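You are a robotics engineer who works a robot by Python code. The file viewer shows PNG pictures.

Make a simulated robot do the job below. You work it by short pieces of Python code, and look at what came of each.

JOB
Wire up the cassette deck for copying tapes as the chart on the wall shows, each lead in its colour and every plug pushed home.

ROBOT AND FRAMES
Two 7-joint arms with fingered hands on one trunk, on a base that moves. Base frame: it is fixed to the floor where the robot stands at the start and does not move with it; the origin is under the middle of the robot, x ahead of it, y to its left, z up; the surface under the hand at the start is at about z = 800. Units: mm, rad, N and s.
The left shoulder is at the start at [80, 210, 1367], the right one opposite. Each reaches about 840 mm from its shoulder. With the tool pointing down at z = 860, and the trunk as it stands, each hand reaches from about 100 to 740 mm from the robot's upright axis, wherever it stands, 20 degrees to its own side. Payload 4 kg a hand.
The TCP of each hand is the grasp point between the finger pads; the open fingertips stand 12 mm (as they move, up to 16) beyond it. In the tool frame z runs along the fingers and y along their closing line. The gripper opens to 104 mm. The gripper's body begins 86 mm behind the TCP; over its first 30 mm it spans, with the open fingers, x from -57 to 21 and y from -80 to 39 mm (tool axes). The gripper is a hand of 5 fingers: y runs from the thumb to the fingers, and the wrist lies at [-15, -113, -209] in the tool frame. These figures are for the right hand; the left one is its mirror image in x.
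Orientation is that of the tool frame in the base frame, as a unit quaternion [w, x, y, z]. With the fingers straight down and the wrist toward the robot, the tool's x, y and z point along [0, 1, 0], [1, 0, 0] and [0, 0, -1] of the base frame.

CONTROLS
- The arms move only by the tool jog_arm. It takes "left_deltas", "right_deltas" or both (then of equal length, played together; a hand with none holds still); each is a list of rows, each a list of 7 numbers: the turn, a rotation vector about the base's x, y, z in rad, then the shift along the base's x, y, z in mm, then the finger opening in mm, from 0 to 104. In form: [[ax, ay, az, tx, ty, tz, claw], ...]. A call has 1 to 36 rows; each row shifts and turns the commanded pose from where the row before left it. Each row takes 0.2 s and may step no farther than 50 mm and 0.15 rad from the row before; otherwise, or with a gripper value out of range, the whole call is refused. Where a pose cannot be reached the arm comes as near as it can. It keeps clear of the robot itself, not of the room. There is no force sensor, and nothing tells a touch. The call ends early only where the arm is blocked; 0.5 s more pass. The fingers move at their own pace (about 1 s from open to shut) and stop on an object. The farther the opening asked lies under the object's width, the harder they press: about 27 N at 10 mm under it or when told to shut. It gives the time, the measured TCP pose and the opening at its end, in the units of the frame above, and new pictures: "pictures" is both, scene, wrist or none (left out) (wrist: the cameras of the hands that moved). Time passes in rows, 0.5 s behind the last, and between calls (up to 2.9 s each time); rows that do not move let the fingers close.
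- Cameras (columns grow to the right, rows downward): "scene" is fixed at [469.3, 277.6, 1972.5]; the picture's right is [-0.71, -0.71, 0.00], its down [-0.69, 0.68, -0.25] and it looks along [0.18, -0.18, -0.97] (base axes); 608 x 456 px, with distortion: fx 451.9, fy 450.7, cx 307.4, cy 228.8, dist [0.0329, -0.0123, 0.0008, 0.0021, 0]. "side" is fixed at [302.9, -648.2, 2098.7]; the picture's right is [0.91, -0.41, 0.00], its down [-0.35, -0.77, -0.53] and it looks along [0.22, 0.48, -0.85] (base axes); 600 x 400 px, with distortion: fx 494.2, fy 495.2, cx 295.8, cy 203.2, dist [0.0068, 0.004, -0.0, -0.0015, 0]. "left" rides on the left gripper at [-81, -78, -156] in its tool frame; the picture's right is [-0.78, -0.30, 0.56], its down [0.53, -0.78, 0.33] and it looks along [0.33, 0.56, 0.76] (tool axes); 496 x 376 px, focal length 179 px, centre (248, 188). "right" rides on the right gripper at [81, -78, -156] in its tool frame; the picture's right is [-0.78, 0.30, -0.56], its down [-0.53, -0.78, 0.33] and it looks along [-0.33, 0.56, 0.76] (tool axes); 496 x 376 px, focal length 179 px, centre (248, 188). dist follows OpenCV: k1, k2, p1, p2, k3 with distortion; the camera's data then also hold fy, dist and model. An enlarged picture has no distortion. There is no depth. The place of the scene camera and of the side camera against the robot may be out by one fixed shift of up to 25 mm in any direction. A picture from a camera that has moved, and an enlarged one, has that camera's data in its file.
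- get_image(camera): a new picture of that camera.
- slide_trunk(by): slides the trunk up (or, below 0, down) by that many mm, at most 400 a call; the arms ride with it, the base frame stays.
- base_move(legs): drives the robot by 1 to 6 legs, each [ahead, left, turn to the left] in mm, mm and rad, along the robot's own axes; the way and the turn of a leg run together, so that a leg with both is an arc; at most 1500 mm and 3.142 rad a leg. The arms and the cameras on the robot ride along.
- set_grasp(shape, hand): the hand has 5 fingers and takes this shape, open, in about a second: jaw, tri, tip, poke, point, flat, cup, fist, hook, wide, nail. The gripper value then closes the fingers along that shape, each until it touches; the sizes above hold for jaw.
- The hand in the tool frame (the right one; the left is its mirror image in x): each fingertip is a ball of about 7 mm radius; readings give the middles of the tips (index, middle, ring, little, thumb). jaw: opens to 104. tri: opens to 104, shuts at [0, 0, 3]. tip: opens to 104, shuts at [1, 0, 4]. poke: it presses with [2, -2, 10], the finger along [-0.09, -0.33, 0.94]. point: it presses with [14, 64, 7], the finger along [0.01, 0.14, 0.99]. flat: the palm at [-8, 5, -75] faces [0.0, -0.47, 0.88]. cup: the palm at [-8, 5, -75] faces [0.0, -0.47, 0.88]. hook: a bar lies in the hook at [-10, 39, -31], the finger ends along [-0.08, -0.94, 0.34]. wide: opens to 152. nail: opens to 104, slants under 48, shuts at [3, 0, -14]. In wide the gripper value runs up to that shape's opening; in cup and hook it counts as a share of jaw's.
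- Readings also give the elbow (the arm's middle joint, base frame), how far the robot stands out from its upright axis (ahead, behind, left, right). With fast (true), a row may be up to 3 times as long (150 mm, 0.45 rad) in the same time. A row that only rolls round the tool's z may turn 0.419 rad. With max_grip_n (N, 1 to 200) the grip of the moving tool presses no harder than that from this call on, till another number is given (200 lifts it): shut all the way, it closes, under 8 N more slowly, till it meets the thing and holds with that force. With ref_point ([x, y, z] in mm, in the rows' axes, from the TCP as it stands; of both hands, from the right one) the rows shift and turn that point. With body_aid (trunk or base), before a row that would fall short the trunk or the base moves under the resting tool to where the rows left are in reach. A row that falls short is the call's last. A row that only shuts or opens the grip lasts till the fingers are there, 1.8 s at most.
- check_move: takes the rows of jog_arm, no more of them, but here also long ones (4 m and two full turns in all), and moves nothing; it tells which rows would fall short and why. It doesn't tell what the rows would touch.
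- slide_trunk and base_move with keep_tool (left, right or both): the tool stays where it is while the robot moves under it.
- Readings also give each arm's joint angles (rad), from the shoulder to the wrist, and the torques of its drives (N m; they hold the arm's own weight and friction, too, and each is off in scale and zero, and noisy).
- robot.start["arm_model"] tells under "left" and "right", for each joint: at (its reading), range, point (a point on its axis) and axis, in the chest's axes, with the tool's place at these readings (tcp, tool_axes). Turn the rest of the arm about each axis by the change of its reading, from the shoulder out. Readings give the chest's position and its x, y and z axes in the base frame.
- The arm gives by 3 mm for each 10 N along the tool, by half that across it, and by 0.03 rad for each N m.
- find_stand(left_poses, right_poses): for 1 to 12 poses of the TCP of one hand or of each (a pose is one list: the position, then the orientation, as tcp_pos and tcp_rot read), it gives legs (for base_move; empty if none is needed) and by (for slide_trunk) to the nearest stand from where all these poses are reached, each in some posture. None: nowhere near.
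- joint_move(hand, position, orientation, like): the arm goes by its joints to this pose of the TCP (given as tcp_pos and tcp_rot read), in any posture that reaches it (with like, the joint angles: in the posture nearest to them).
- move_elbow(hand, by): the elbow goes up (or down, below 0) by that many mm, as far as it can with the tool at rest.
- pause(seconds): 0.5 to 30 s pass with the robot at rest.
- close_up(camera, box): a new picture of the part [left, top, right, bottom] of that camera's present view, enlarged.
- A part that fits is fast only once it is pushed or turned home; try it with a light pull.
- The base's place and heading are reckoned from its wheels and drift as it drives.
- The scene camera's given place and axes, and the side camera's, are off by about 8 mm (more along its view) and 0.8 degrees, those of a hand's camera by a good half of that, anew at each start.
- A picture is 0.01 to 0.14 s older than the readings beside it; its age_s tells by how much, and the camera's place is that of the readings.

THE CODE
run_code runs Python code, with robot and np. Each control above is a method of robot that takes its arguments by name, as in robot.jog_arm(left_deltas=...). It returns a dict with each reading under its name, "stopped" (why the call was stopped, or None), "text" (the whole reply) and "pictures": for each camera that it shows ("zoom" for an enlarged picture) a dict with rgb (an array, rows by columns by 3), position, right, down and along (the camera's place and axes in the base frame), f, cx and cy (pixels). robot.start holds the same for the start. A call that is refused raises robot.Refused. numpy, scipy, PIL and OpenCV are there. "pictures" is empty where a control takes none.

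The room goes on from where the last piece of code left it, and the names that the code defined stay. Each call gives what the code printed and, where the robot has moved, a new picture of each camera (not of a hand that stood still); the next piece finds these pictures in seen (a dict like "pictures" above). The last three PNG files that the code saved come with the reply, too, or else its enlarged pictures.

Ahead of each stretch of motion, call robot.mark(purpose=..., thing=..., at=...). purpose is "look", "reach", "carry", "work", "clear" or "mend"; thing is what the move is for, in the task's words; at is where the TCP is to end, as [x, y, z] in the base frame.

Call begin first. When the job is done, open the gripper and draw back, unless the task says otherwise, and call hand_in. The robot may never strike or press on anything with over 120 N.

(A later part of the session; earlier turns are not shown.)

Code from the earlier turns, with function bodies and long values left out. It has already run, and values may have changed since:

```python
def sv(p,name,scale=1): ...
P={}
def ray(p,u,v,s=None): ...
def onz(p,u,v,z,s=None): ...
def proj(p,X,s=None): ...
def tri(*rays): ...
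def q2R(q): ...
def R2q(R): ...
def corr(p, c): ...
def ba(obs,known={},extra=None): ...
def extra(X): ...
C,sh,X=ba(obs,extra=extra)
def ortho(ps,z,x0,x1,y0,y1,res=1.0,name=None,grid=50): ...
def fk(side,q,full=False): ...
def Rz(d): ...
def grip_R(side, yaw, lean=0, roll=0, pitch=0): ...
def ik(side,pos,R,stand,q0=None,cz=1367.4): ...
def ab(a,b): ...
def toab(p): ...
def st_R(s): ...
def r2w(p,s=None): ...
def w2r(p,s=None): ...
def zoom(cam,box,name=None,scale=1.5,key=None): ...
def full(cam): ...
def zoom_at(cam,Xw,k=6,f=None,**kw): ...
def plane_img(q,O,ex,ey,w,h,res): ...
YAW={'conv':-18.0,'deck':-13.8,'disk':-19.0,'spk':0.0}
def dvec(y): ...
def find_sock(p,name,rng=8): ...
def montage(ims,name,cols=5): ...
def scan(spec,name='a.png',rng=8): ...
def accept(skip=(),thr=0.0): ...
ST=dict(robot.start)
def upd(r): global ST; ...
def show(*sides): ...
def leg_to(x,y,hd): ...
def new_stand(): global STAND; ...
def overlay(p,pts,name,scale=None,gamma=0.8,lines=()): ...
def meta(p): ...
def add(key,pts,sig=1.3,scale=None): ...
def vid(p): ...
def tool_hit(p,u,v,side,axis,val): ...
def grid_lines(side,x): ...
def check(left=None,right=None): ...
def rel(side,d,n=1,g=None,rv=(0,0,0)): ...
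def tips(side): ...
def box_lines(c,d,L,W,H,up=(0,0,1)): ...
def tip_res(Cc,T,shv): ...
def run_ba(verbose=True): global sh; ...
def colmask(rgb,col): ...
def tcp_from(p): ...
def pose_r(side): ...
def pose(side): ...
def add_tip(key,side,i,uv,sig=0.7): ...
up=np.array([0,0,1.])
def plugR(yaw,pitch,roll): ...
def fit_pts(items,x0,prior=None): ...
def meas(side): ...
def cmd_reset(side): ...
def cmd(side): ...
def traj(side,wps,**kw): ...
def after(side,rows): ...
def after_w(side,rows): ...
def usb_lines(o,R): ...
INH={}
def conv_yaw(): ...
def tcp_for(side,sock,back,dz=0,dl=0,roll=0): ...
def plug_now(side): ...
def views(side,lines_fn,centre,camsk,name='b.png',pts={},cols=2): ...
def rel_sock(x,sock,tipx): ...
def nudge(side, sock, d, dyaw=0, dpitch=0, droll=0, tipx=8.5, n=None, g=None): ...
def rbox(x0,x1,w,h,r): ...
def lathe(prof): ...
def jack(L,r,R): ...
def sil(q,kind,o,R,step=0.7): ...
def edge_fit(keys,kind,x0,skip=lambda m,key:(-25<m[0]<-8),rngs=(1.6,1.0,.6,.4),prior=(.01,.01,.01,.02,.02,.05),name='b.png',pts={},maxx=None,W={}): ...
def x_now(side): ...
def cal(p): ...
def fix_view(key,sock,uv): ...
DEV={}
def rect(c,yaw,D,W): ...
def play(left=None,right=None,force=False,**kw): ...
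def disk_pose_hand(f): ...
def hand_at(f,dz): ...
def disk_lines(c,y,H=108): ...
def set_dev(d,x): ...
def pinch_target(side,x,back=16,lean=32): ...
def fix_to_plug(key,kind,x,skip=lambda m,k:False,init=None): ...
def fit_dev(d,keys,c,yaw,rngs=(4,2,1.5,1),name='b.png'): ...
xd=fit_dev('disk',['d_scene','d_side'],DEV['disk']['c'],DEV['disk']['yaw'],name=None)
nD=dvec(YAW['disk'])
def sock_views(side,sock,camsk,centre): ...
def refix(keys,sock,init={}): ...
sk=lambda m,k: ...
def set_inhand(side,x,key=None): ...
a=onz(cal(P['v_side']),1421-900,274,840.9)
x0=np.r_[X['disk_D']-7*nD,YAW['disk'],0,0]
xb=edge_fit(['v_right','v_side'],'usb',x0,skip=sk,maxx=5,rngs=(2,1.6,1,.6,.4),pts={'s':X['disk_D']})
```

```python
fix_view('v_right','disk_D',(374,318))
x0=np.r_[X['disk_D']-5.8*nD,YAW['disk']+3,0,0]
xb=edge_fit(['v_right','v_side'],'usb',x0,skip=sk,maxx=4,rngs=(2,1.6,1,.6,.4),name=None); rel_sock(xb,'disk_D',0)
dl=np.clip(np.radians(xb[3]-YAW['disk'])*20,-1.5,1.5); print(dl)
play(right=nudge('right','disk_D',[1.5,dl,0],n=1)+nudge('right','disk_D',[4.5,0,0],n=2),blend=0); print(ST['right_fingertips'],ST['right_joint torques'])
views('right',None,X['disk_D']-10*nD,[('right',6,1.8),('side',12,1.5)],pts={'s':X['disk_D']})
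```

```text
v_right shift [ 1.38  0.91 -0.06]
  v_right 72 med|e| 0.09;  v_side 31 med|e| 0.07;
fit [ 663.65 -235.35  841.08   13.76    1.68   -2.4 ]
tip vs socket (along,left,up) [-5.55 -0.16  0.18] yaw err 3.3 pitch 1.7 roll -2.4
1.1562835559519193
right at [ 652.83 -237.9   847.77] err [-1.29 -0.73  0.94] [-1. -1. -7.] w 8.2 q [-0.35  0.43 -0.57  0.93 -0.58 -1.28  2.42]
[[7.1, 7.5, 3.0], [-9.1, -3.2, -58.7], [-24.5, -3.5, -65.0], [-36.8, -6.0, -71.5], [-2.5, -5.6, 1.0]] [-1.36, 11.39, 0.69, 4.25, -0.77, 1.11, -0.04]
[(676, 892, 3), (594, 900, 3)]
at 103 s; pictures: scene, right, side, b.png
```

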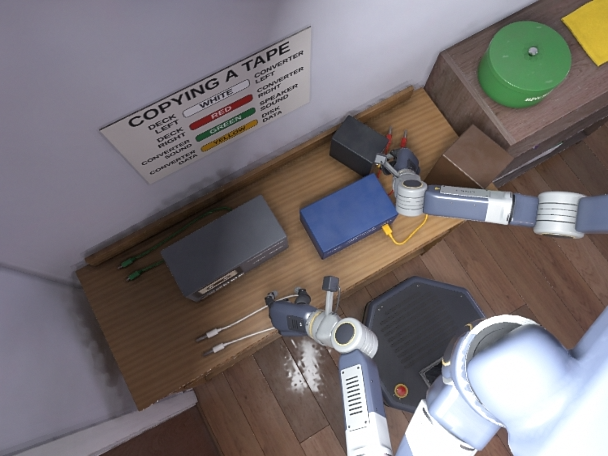

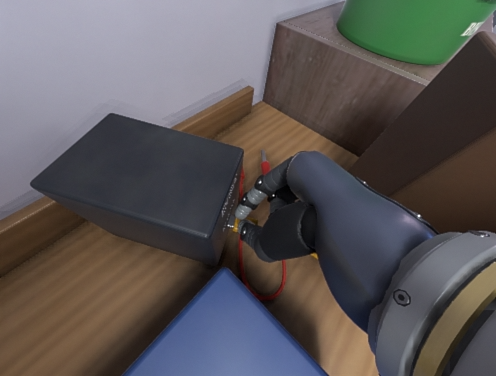

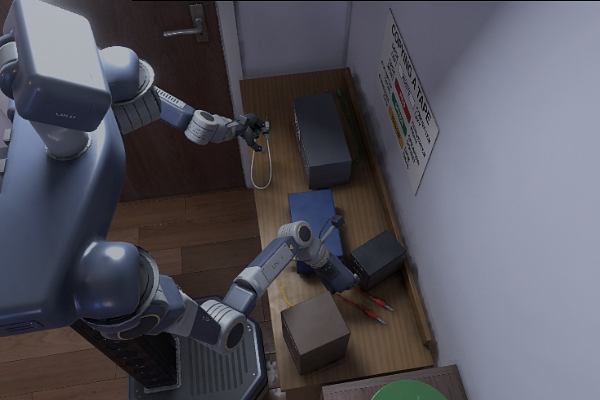

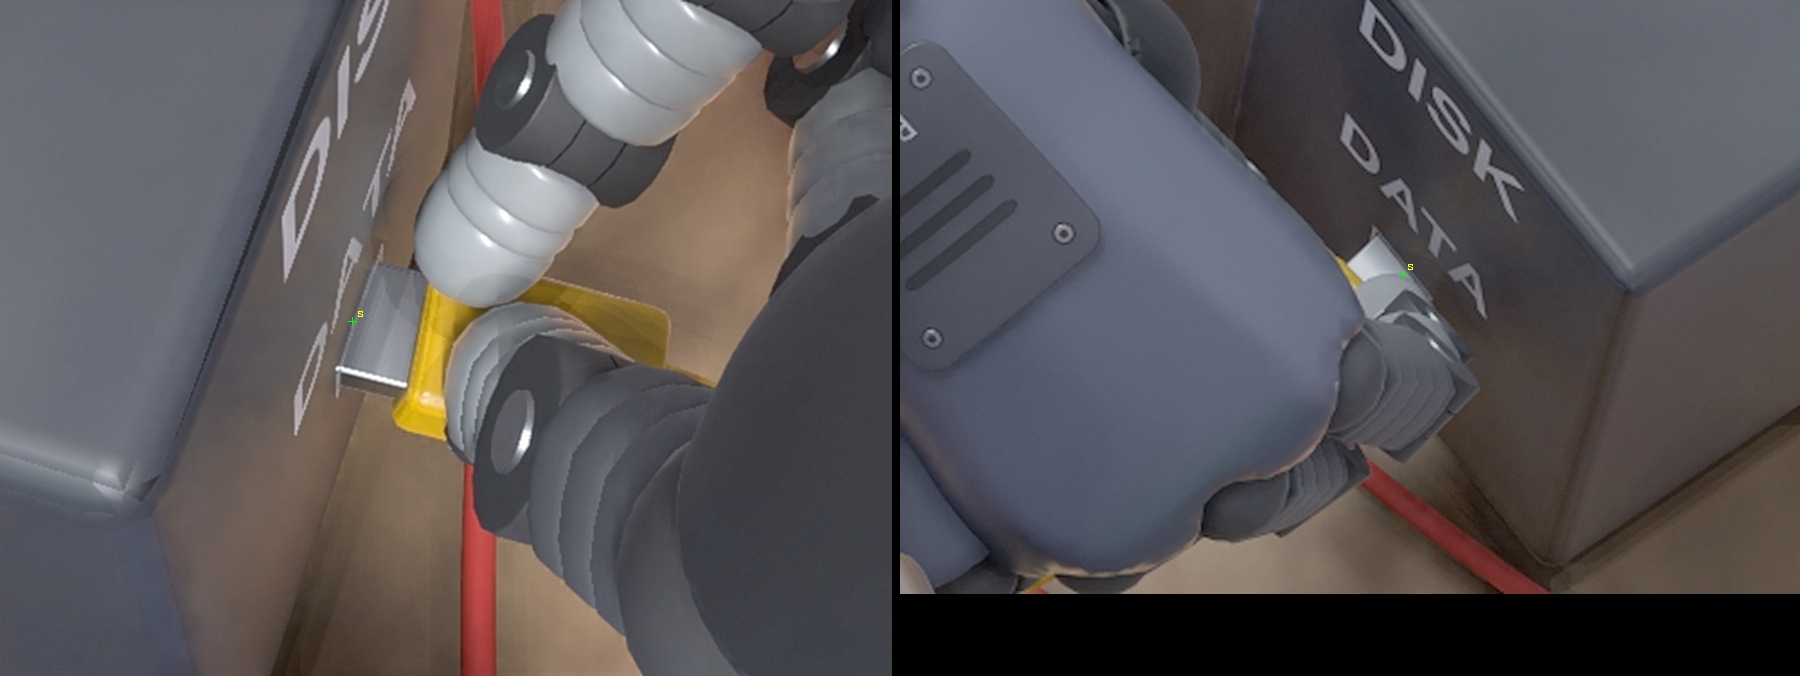

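```python
robot.mark(purpose='mend',thing='yellow plug at disk DATA',at=list(X['disk_D']-22*nD))
play(right=rel('right',1.0*up,1,g=28),blend=0); print(ST['right_fingertips'])
views('right',None,X['disk_D']-14*nD-5*up,[('right',6,1.8),('side',12,1.5)],pts={'s':X['disk_D']})
```

```text
right at [ 653.99 -238.5   848.11] err [-0.14 -1.33  0.29] [ 0. -3. -2.] w 27.4 q [-0.35  0.43 -0.57  0.93 -0.58 -1.27  2.42]
[[0.0, 22.0, 4.4], [-8.6, -4.2, -47.4], [-25.0, -7.4, -55.1], [-35.9, -8.1, -62.3], [0.0, -21.9, 3.3]]
[(676, 892, 3), (594, 900, 3)]
at 104 s; pictures: scene, right, side, b.png
```

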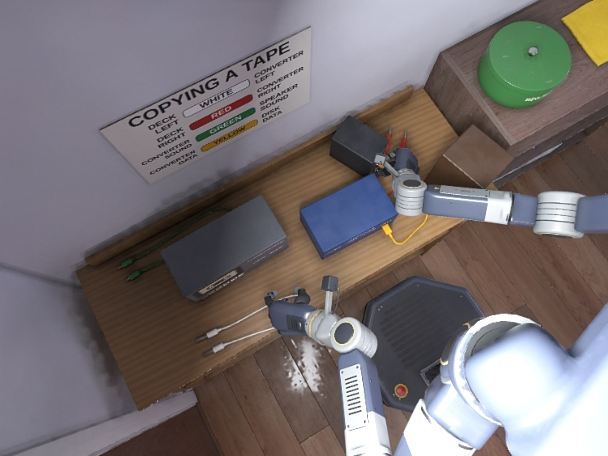

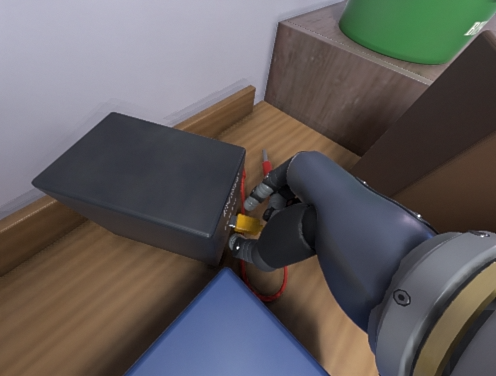

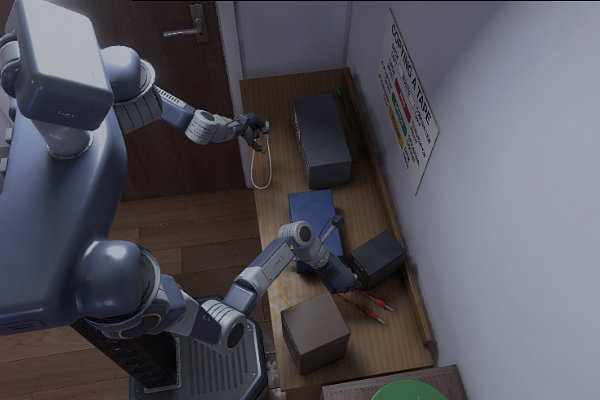

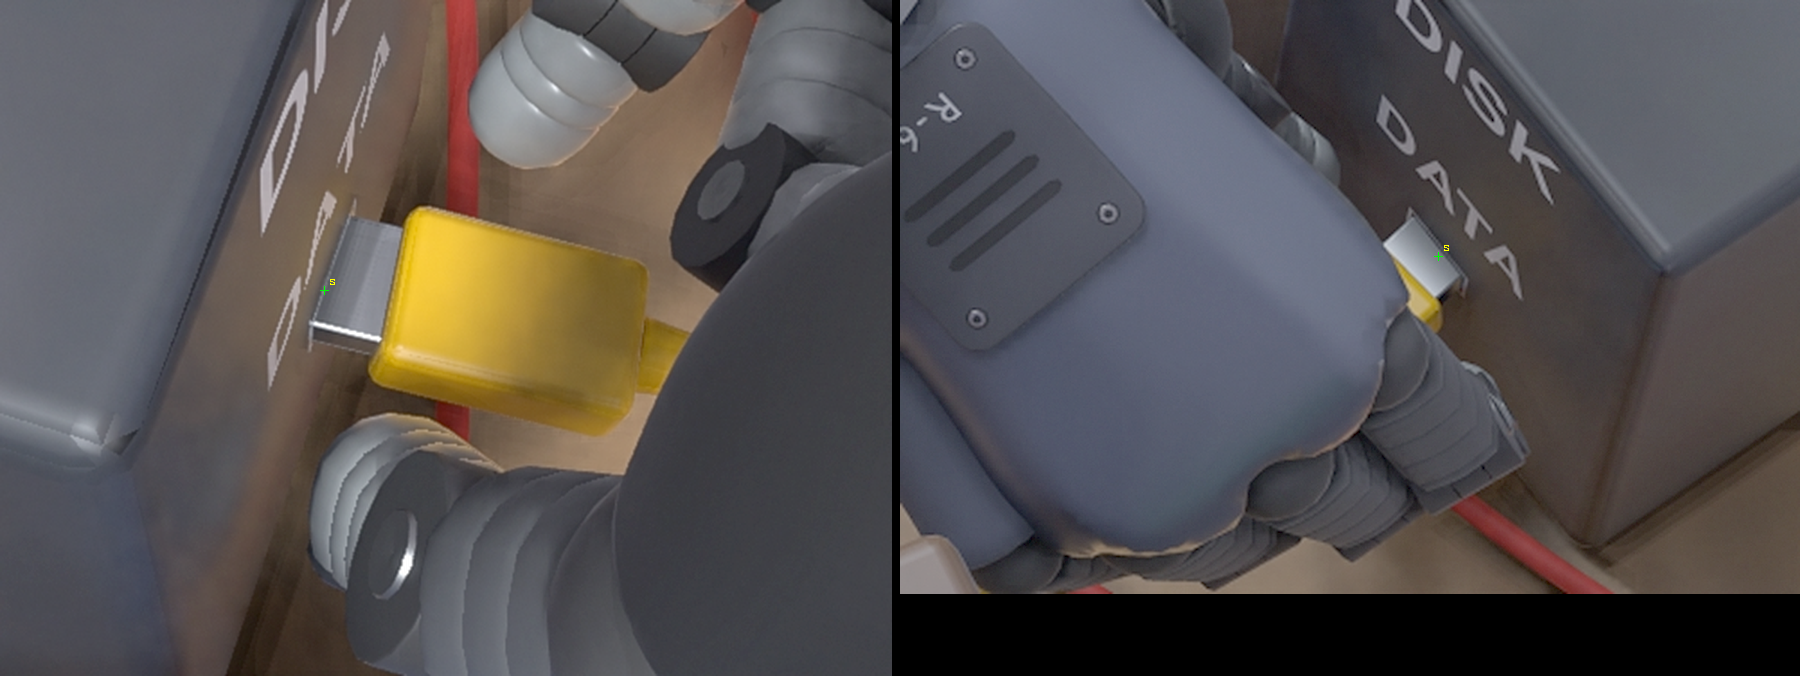

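```python
a=onz(cal(P['v_side']),1438-900,253,840.9); print(a-X['disk_D']); 
fix_view('v_side','disk_D',(538,253)); fix_view('v_right','disk_D',(332,275))
for p0 in(8,16,24):
    R0=plugR(YAW['disk']+2,p0,0); x0=np.r_[X['disk_D']-6*R0[:,0],YAW['disk']+2,p0,0]
    xb=edge_fit(['v_right','v_side'],'usb',x0,skip=lambda m,k:(k=='v_side' and m[0]<-1) or m[0]<-30,maxx=4,rngs=(2,1.6,1,.6,.4),prior=(.01,.01,.01,.005,.005,.03),name='b.png'); rel_sock(xb,'disk_D',6)
T=tips('right'); print([plugR(*xb[3:]).T@(T[i]+P['v_right']['fix']-xb[:3]) for i in(0,4)])
```

```text
[0.14 0.41 0.  ]
v_side shift [-0.09 -0.36 -0.15]
v_right shift [ 0.05  1.54 -0.55]
  v_right 105 med|e| 0.05;  v_side 15 med|e| 0.14;
fit [ 663.48 -235.34  840.41   16.98   10.53    4.02]
tip vs socket (along,left,up) [0.14 0.55 0.6 ] yaw err 6.5 pitch 10.5 roll 4.0
  v_right 103 med|e| 0.03;  v_side 10 med|e| 0.10;
fit [ 663.11 -234.82  841.95   18.35   14.08    1.76]
tip vs socket (along,left,up) [-0.22  1.26  2.51] yaw err 7.9 pitch 14.1 roll 1.8
  v_right 55 med|e| 0.18;  v_side 15 med|e| 0.10;
fit [ 662.78 -235.89  842.25    7.97   20.9     5.95]
tip vs socket (along,left,up) [-0.9  -0.78  3.49] yaw err -2.5 pitch 20.9 roll 6.0
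[array([ -5.42, -21.96,   5.53]), array([-4.95, 21.88,  2.92])]
at 104 s; pictures: b.png
```

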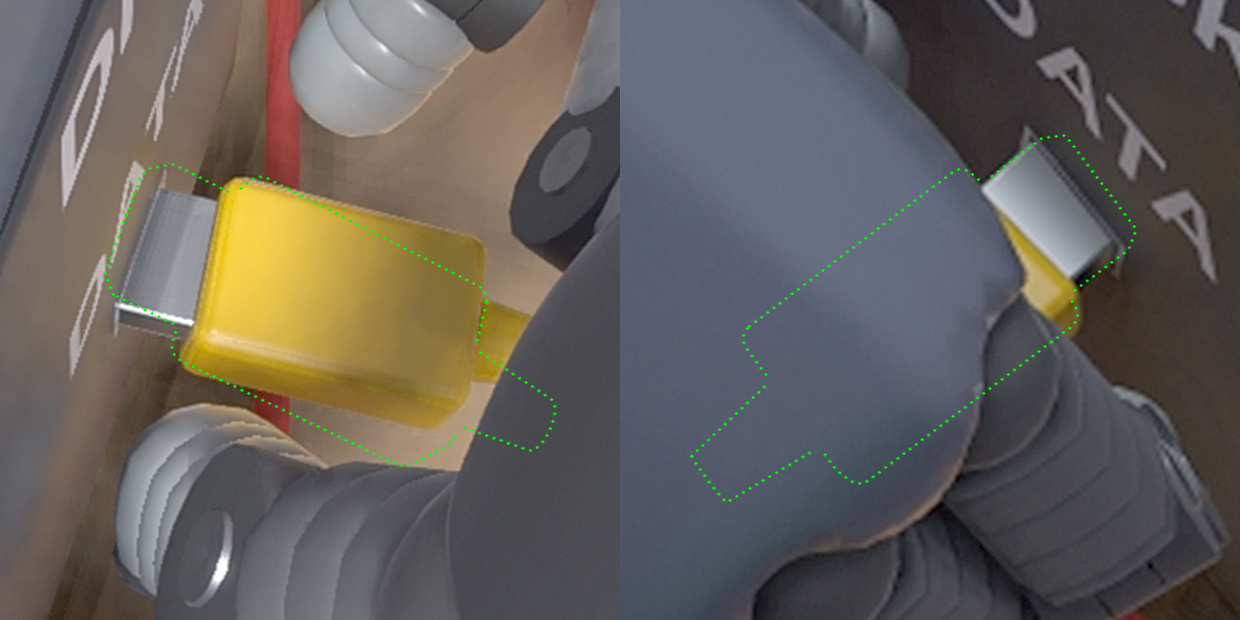

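```python
Rq=plugR(YAW['disk']+7,12,0); want=X['disk_D']-21*Rq[:,0]-0.8*Rq[:,2]; mid=(T[0]+T[4])/2+P['v_right']['fix']; print(want,mid)
t,R=cmd('right'); S=Rz(YAW['disk']); Q=S@plugR(1,6,0)@S.T; m0=t+R@[0,0,3.8]
t2=m0+(want-mid)+Q@(t-m0)
play(right=traj('right',[(t2,Q@R,28)],n=3),blend=0)
play(right=rel('right',[0,0,0],1,g=0),blend=0,max_grip_n=7); print(ST['right_fingertips'])
views('right',None,X['disk_D']-14*nD-2*up,[('right',6,1.8),('side',12,1.5)],pts={'s':X['disk_D']})
```

```text
[ 649.64 -240.29  835.75] [ 656.57 -237.24  844.32]
right at [ 646.24 -240.67  838.04] err [-0.63 -0.36 -1.01] [ 2.  0. -2.] w 27.4 q [-0.3   0.34 -0.59  0.97 -0.69 -1.18  2.52]
right at [ 646.33 -240.3   837.63] err [-0.54  0.02 -1.42] [ 0.  2. -1.] w 13.2 q [-0.31  0.34 -0.59  0.97 -0.69 -1.18  2.52]
[[1.4, 12.4, 3.9], [-8.8, -4.6, -50.1], [-25.4, -6.8, -57.9], [-35.9, -8.5, -64.8], [0.3, -15.2, 3.1]]
[(676, 892, 3), (594, 900, 3)]
at 107 s; pictures: scene, right, side, b.png
```

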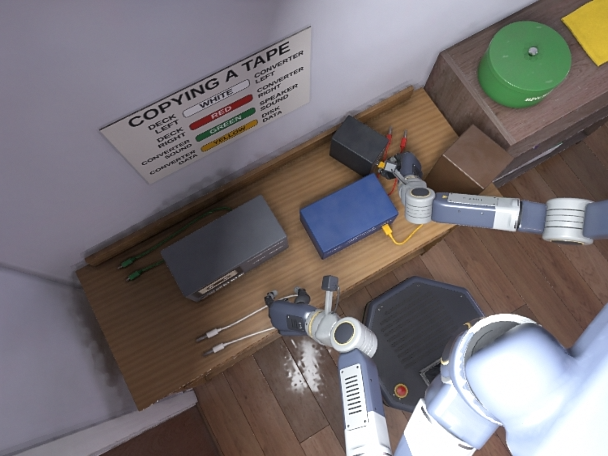

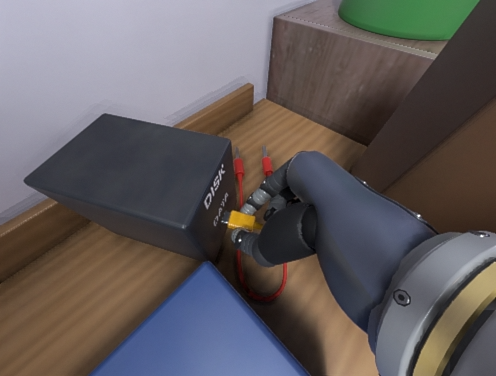

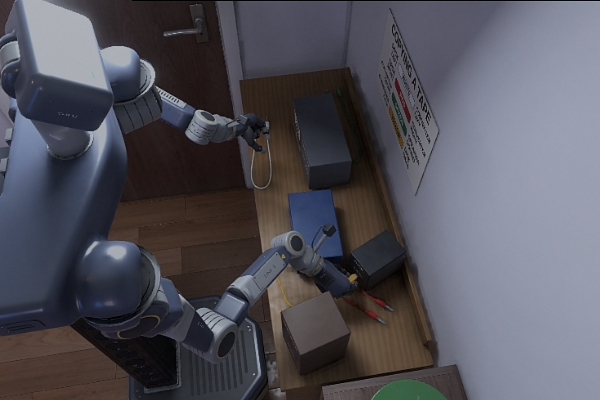

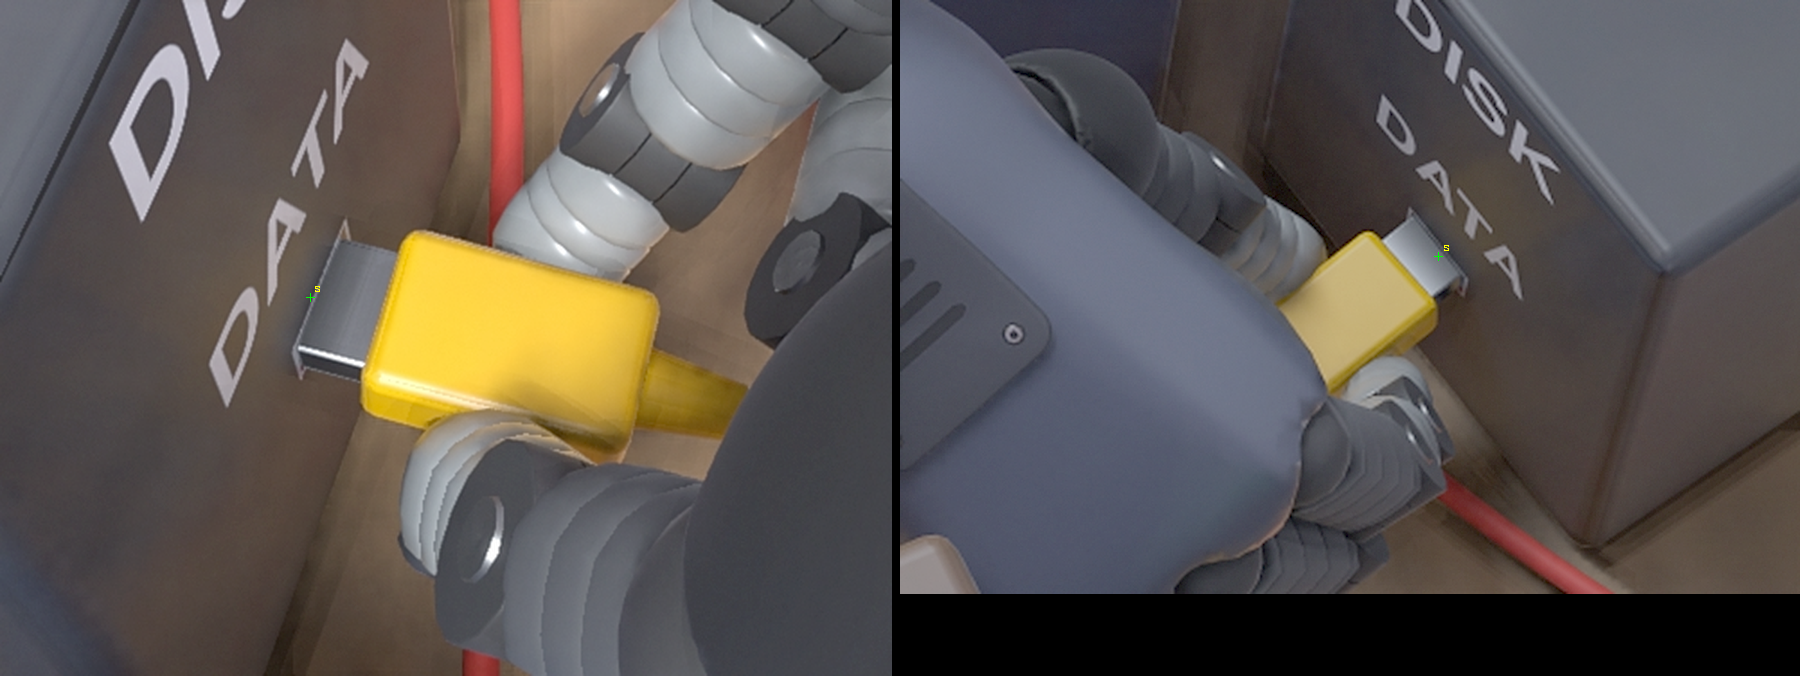

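```python
fix_view('v_side','disk_D',(538,253)); fix_view('v_right','disk_D',(323,299))
R0=plugR(YAW['disk']+5,10,0); x0=np.r_[X['disk_D']-6*R0[:,0],YAW['disk']+5,10,0]
xb=edge_fit(['v_right','v_side'],'usb',x0,skip=lambda m,k:(k=='v_side' and m[0]<-14) or m[0]<-32 or (k=='v_right' and -25<m[0]<-7 and m[1]>0),maxx=4,rngs=(2,1.6,1,.6,.4),prior=(.01,.01,.01,.005,.005,.03),name='a.png'); e=rel_sock(xb,'disk_D',6.3)
T=tips('right'); print([plugR(*xb[3:]).T@(T[i]+P['v_right']['fix']-xb[:3]) for i in(0,4)]); set_inhand('right',xb,'v_right')
```

```text
v_side shift [-0.09 -0.36 -0.15]
v_right shift [1.19 0.46 0.23]
  v_right 88 med|e| 0.07;  v_side 47 med|e| 0.07;
fit [ 663.28 -235.06  840.38   13.08    6.66   -4.28]
tip vs socket (along,left,up) [0.39 0.48 0.21] yaw err 2.6 pitch 6.7 roll -4.3
[array([-13.96, -14.06,  -5.54]), array([-13.14,  13.41,  -2.7 ])]
at 107 s; pictures: a.png
```

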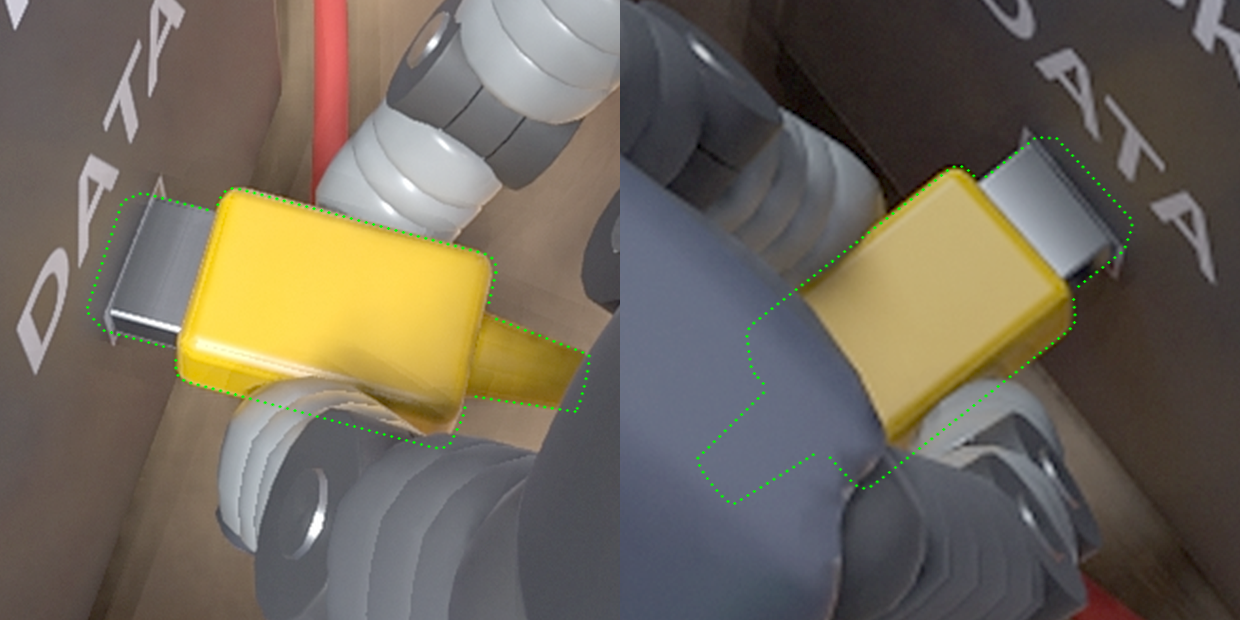

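```python
robot.mark(purpose='work',thing='yellow plug into disk DATA',at=list(X['disk_D']-15*nD))
play(right=nudge('right','disk_D',[0.5,-.3,-0.2],dyaw=-2.6,dpitch=-6.7,droll=2,tipx=6.3,n=2),blend=0,max_grip_n=18)
play(right=nudge('right','disk_D',[6,0,0],n=3),blend=0); print(ST['right_fingertips'],ST['right_joint torques'])
views('right',None,X['disk_D']-10*nD,[('right',6,1.8),('side',12,1.5)],pts={'s':X['disk_D']})
```

```text
right at [ 646.38 -239.52  840.9 ] err [-0.39 -0.06 -0.43] [ 2. -3. -1.] w 10.2 q [-0.35  0.41 -0.55  0.94 -0.55 -1.28  2.43]
right at [ 648.52 -239.26  839.76] err [-4.15 -0.87 -1.58] [-1.  3. -4.] w 10.1 q [-0.36  0.43 -0.55  0.91 -0.54 -1.27  2.43]
[[0.9, 10.6, 3.9], [-10.1, -2.7, -58.4], [-24.8, -4.6, -65.7], [-37.4, -4.7, -70.8], [-1.9, -13.9, 2.8]] [-1.56, 14.92, 0.95, 5.04, -1.72, 1.52, 0.13]
[(676, 892, 3), (594, 900, 3)]
at 109 s; pictures: scene, right, side, b.png
```

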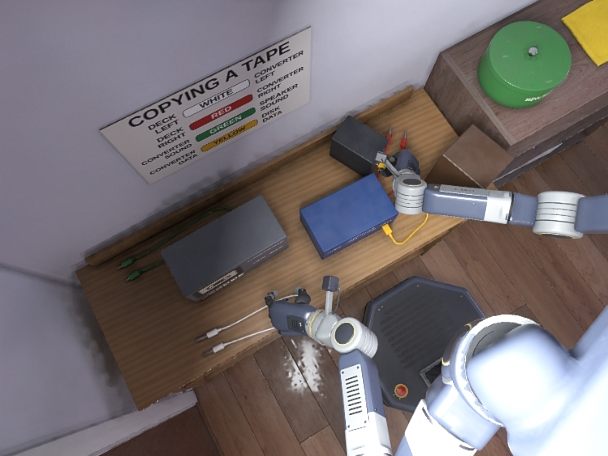

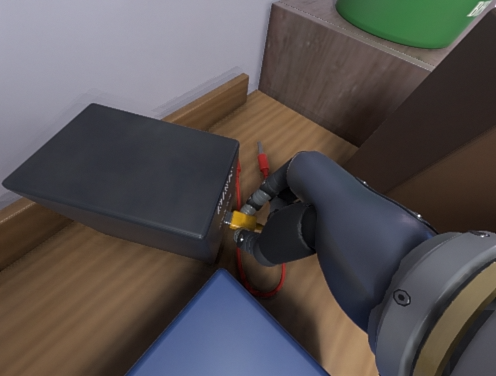

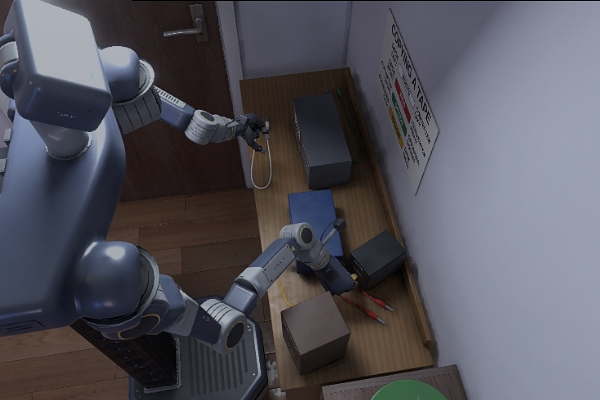

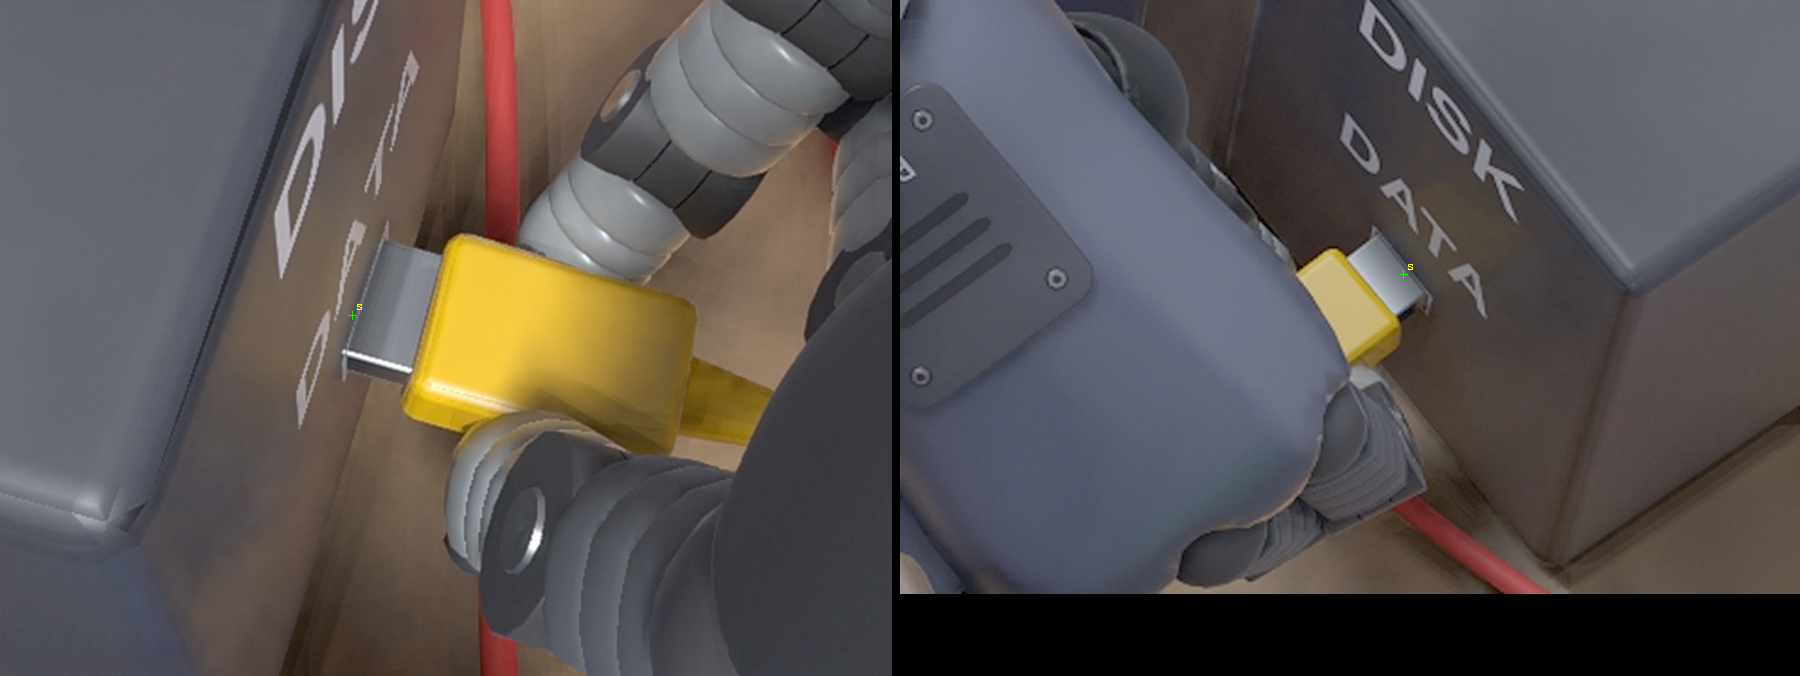

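```python
fix_view('v_side','disk_D',(503,271)); fix_view('v_right','disk_D',(365,301))
for p0 in(0,8):
    R0=plugR(YAW['disk']+1,p0,0); x0=np.r_[X['disk_D']-6.3*R0[:,0],YAW['disk']+1,p0,0]
    xb=edge_fit(['v_right','v_side'],'usb',x0,skip=lambda m,k:(k=='v_side' and m[0]<-8) or m[0]<-32 or (k=='v_right' and -25<m[0]<-7 and m[1]>0),maxx=4,rngs=(2,1.6,1,.6,.4),prior=(.01,.01,.01,.005,.005,.03),name='a.png'); e=rel_sock(xb,'disk_D',6.3)
T=tips('right'); print([plugR(*xb[3:]).T@(T[i]+P['v_right']['fix']-xb[:3]) for i in(0,4)])
```

```text
v_side shift [-0.22 -0.36 -0.19]
v_right shift [ 0.56  1.63 -0.46]
  v_right 84 med|e| 0.08;  v_side 36 med|e| 0.10;
fit [ 663.07 -235.01  840.35   11.38    7.13   -2.65]
tip vs socket (along,left,up) [0.2  0.38 0.23] yaw err 0.9 pitch 7.1 roll -2.7
  v_right 84 med|e| 0.08;  v_side 36 med|e| 0.09;
fit [ 663.08 -235.    840.35   11.45    7.24   -2.59]
tip vs socket (along,left,up) [0.2  0.39 0.24] yaw err 1.0 pitch 7.2 roll -2.6
[array([-12.89, -11.83,  -4.57]), array([-13.22,  12.75,  -2.3 ])]
at 109 s; pictures: a.png
```

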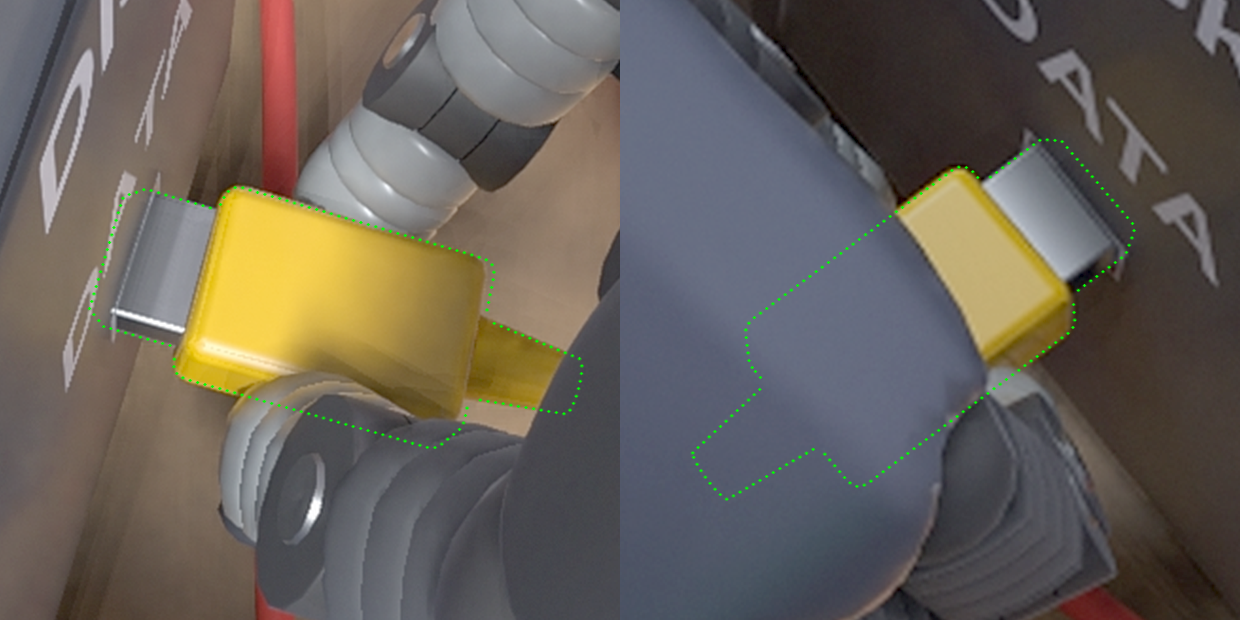

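```python
play(right=nudge('right','disk_D',[0,0.3,3.2],n=2),blend=0); print(ST['right_fingertips'],ST['right_joint torques'])
views('right',None,X['disk_D']-10*nD,[('right',6,1.8),('side',12,1.5)],pts={'s':X['disk_D']})
```

```text
right at [ 648.88 -240.36  843.37] err [-3.75 -2.27 -1.16] [-1.  2. -4.] w 10.1 q [-0.35  0.43 -0.55  0.93 -0.54 -1.28  2.42]
[[0.9, 10.6, 3.9], [-10.1, -2.7, -58.4], [-24.8, -4.6, -65.7], [-37.4, -4.7, -70.8], [-0.5, -14.5, 3.3]] [-1.17, 14.13, 0.6, 5.32, -1.78, 1.27, 0.13]
[(676, 892, 3), (594, 900, 3)]
at 109 s; pictures: scene, right, side, b.png
```

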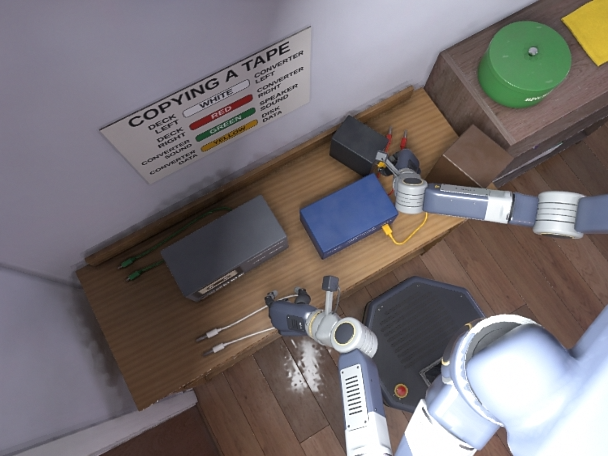

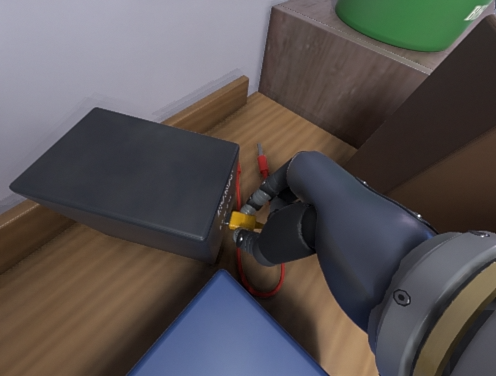

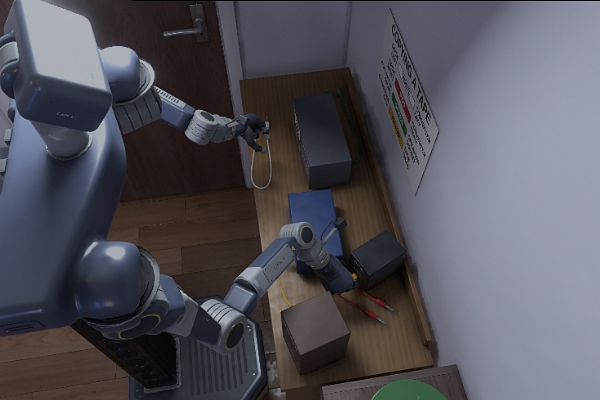

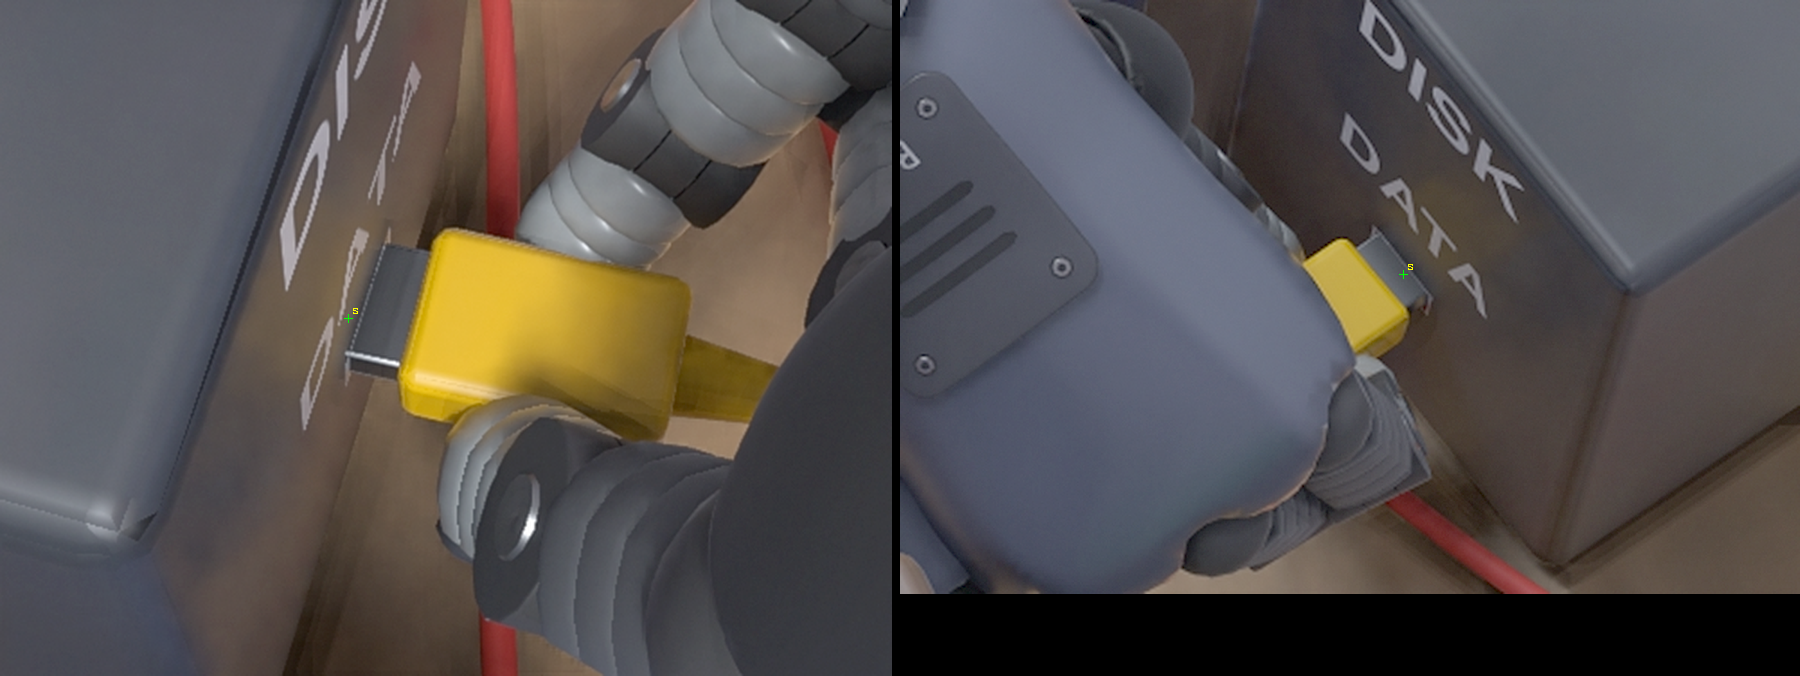

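```python
def usb_check(suv,ruv,gap):
    fix_view('v_side','disk_D',suv); fix_view('v_right','disk_D',ruv)
    R0=plugR(YAW['disk']+1,0,0); x0=np.r_[X['disk_D']-gap*R0[:,0],YAW['disk']+1,0,0]
    xb=edge_fit(['v_right','v_side'],'usb',x0,skip=lambda m,k:(k=='v_side' and m[0]<-8) or m[0]<-32 or (k=='v_right' and -25<m[0]<-7 and m[1]>0),maxx=gap-2,rngs=(2,1.6,1,.6,.4),prior=(.01,.01,.01,.005,.005,.03),name='a.png'); e=rel_sock(xb,'disk_D',0)
    return xb
xb=usb_check((503,271),(368,306),5.5)
```

```text
v_side shift [-0.22 -0.36 -0.19]
v_right shift [ 1.26  1.81 -0.39]
  v_right 86 med|e| 0.09;  v_side 30 med|e| 0.10;
fit [ 664.14 -234.82  841.92   11.63   -2.92   -2.98]
tip vs socket (along,left,up) [-4.97  0.27  1.02] yaw err 1.2 pitch -2.9 roll -3.0
at 109 s; pictures: a.png
```

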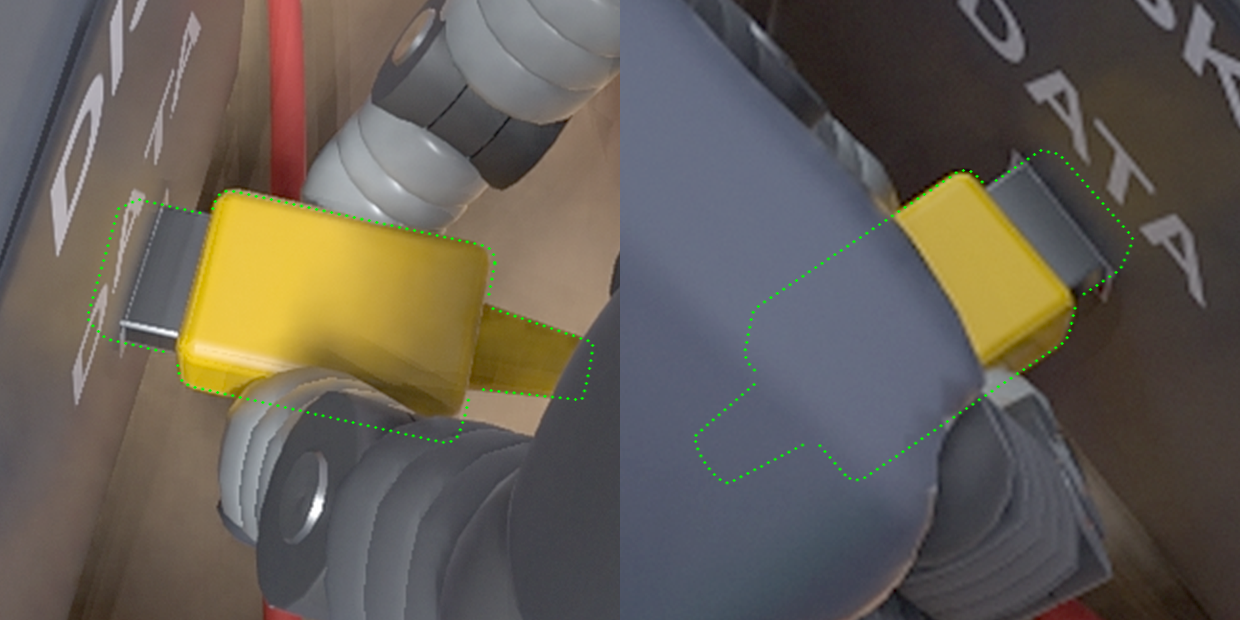

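```python
play(right=nudge('right','disk_D',[4,0.3,-0.6],n=2),blend=0,max_grip_n=22); print(ST['right_fingertips'],ST['right_joint torques'])
views('right',None,X['disk_D']-10*nD,[('right',6,1.8),('side',12,1.5)],pts={'s':X['disk_D']})
```

```text
right at [ 651.61 -236.99  842.32] err [-4.89  0.08 -1.61] [-2.  4. -2.] w 9.8 q [-0.36  0.45 -0.55  0.91 -0.53 -1.28  2.43]
[[0.9, 10.6, 3.9], [-10.1, -2.7, -58.4], [-24.8, -4.6, -65.7], [-37.4, -4.7, -70.8], [-3.1, -14.0, 1.8]] [0.01, 15.09, 0.98, 5.16, -2.34, 1.4, 0.27]
[(676, 892, 3), (594, 900, 3)]
at 110 s; pictures: scene, side, b.png
```

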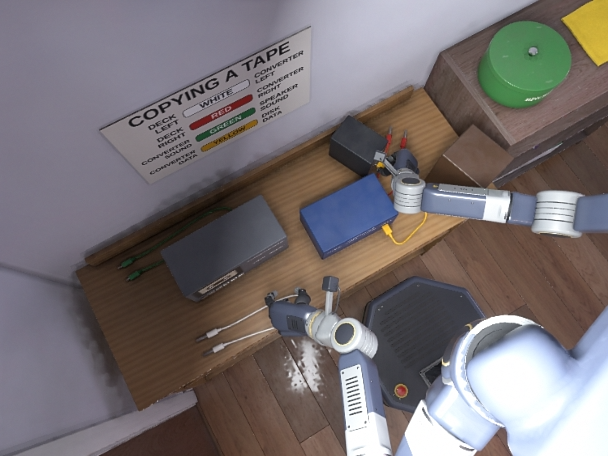

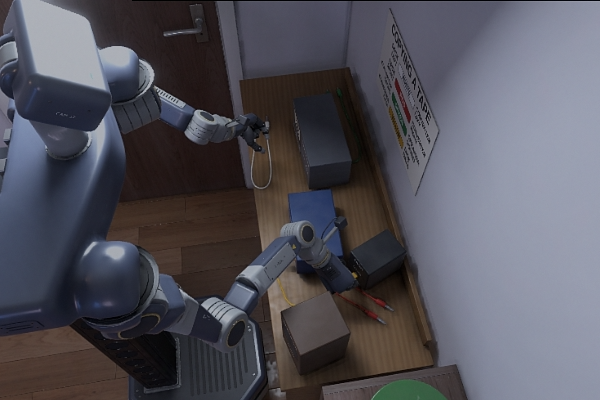

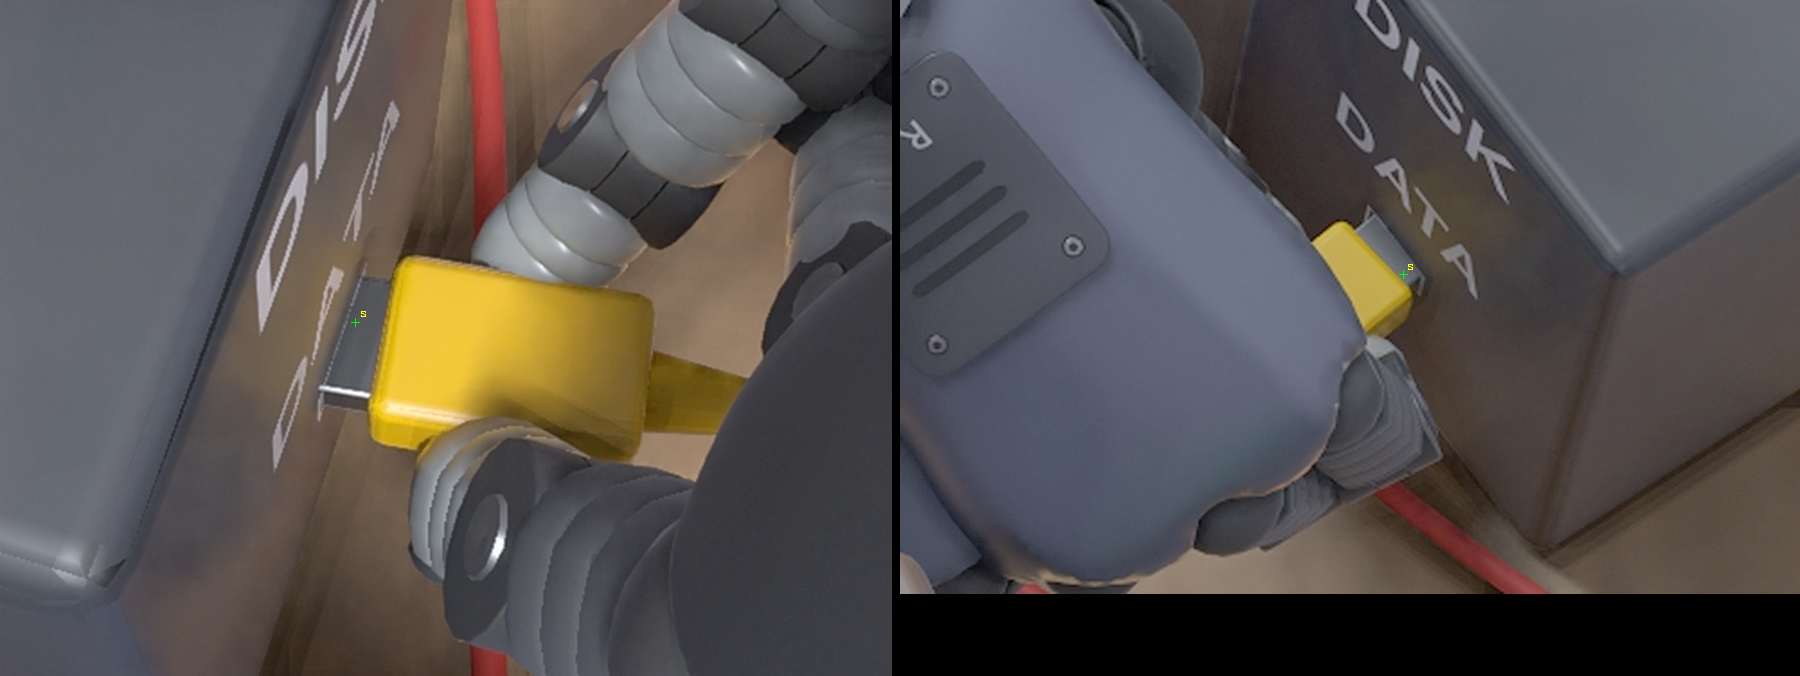

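```python
zoom_at('scene',[730,-225,860],k=5,scale=1.3,key='d_scene'); zoom_at('side',[730,-225,860],k=5,scale=1.3,key='d_side')
xd2=fit_dev('disk',['d_scene','d_side'],DEV['disk']['c'],DEV['disk']['yaw'],name=None); print(xd2-xd)
P['v_side'].pop('fix',None); a=onz(cal(P['v_side']),495,250,840.9); print(a,a-X['disk_D']); X['disk_D']=a; YAW['disk']=xd2[3]; nD=dvec(YAW['disk'])
fix_view('v_right','disk_D',(342,341))
R0=plugR(YAW['disk']+6,-2,0); x0=np.r_[X['disk_D']-4.5*R0[:,0],YAW['disk']+6,-2,0]
xb=edge_fit(['v_right','v_side'],'usb',x0,skip=lambda m,k:(k=='v_side' and m[0]<-7) or m[0]<-32 or (k=='v_right' and -25<m[0]<-7 and m[1]>0),maxx=2.5,rngs=(2,1.6,1,.6,.4),prior=(.01,.01,.01,.005,.005,.03),name='a.png'); e=rel_sock(xb,'disk_D',0)
```

```text
d_scene 354 med|e| 0.24;  d_side 285 med|e| 0.30;
fit [ 735.83 -220.52  855.6     8.81   -0.      0.  ]
[ 1.8   0.92  0.   -1.63 -0.   -0.  ]
[ 669.86 -230.16  840.9 ] [0.78 4.02 0.  ]
v_right shift [ 0.58  1.58 -0.43]
  v_right 84 med|e| 0.10;  v_side 26 med|e| 0.06;
fit [ 666.23 -231.33  840.69   14.71   -3.45   -3.88]
tip vs socket (along,left,up) [-3.77 -0.6  -0.21] yaw err 5.9 pitch -3.4 roll -3.9
at 110 s; pictures: a.png
```

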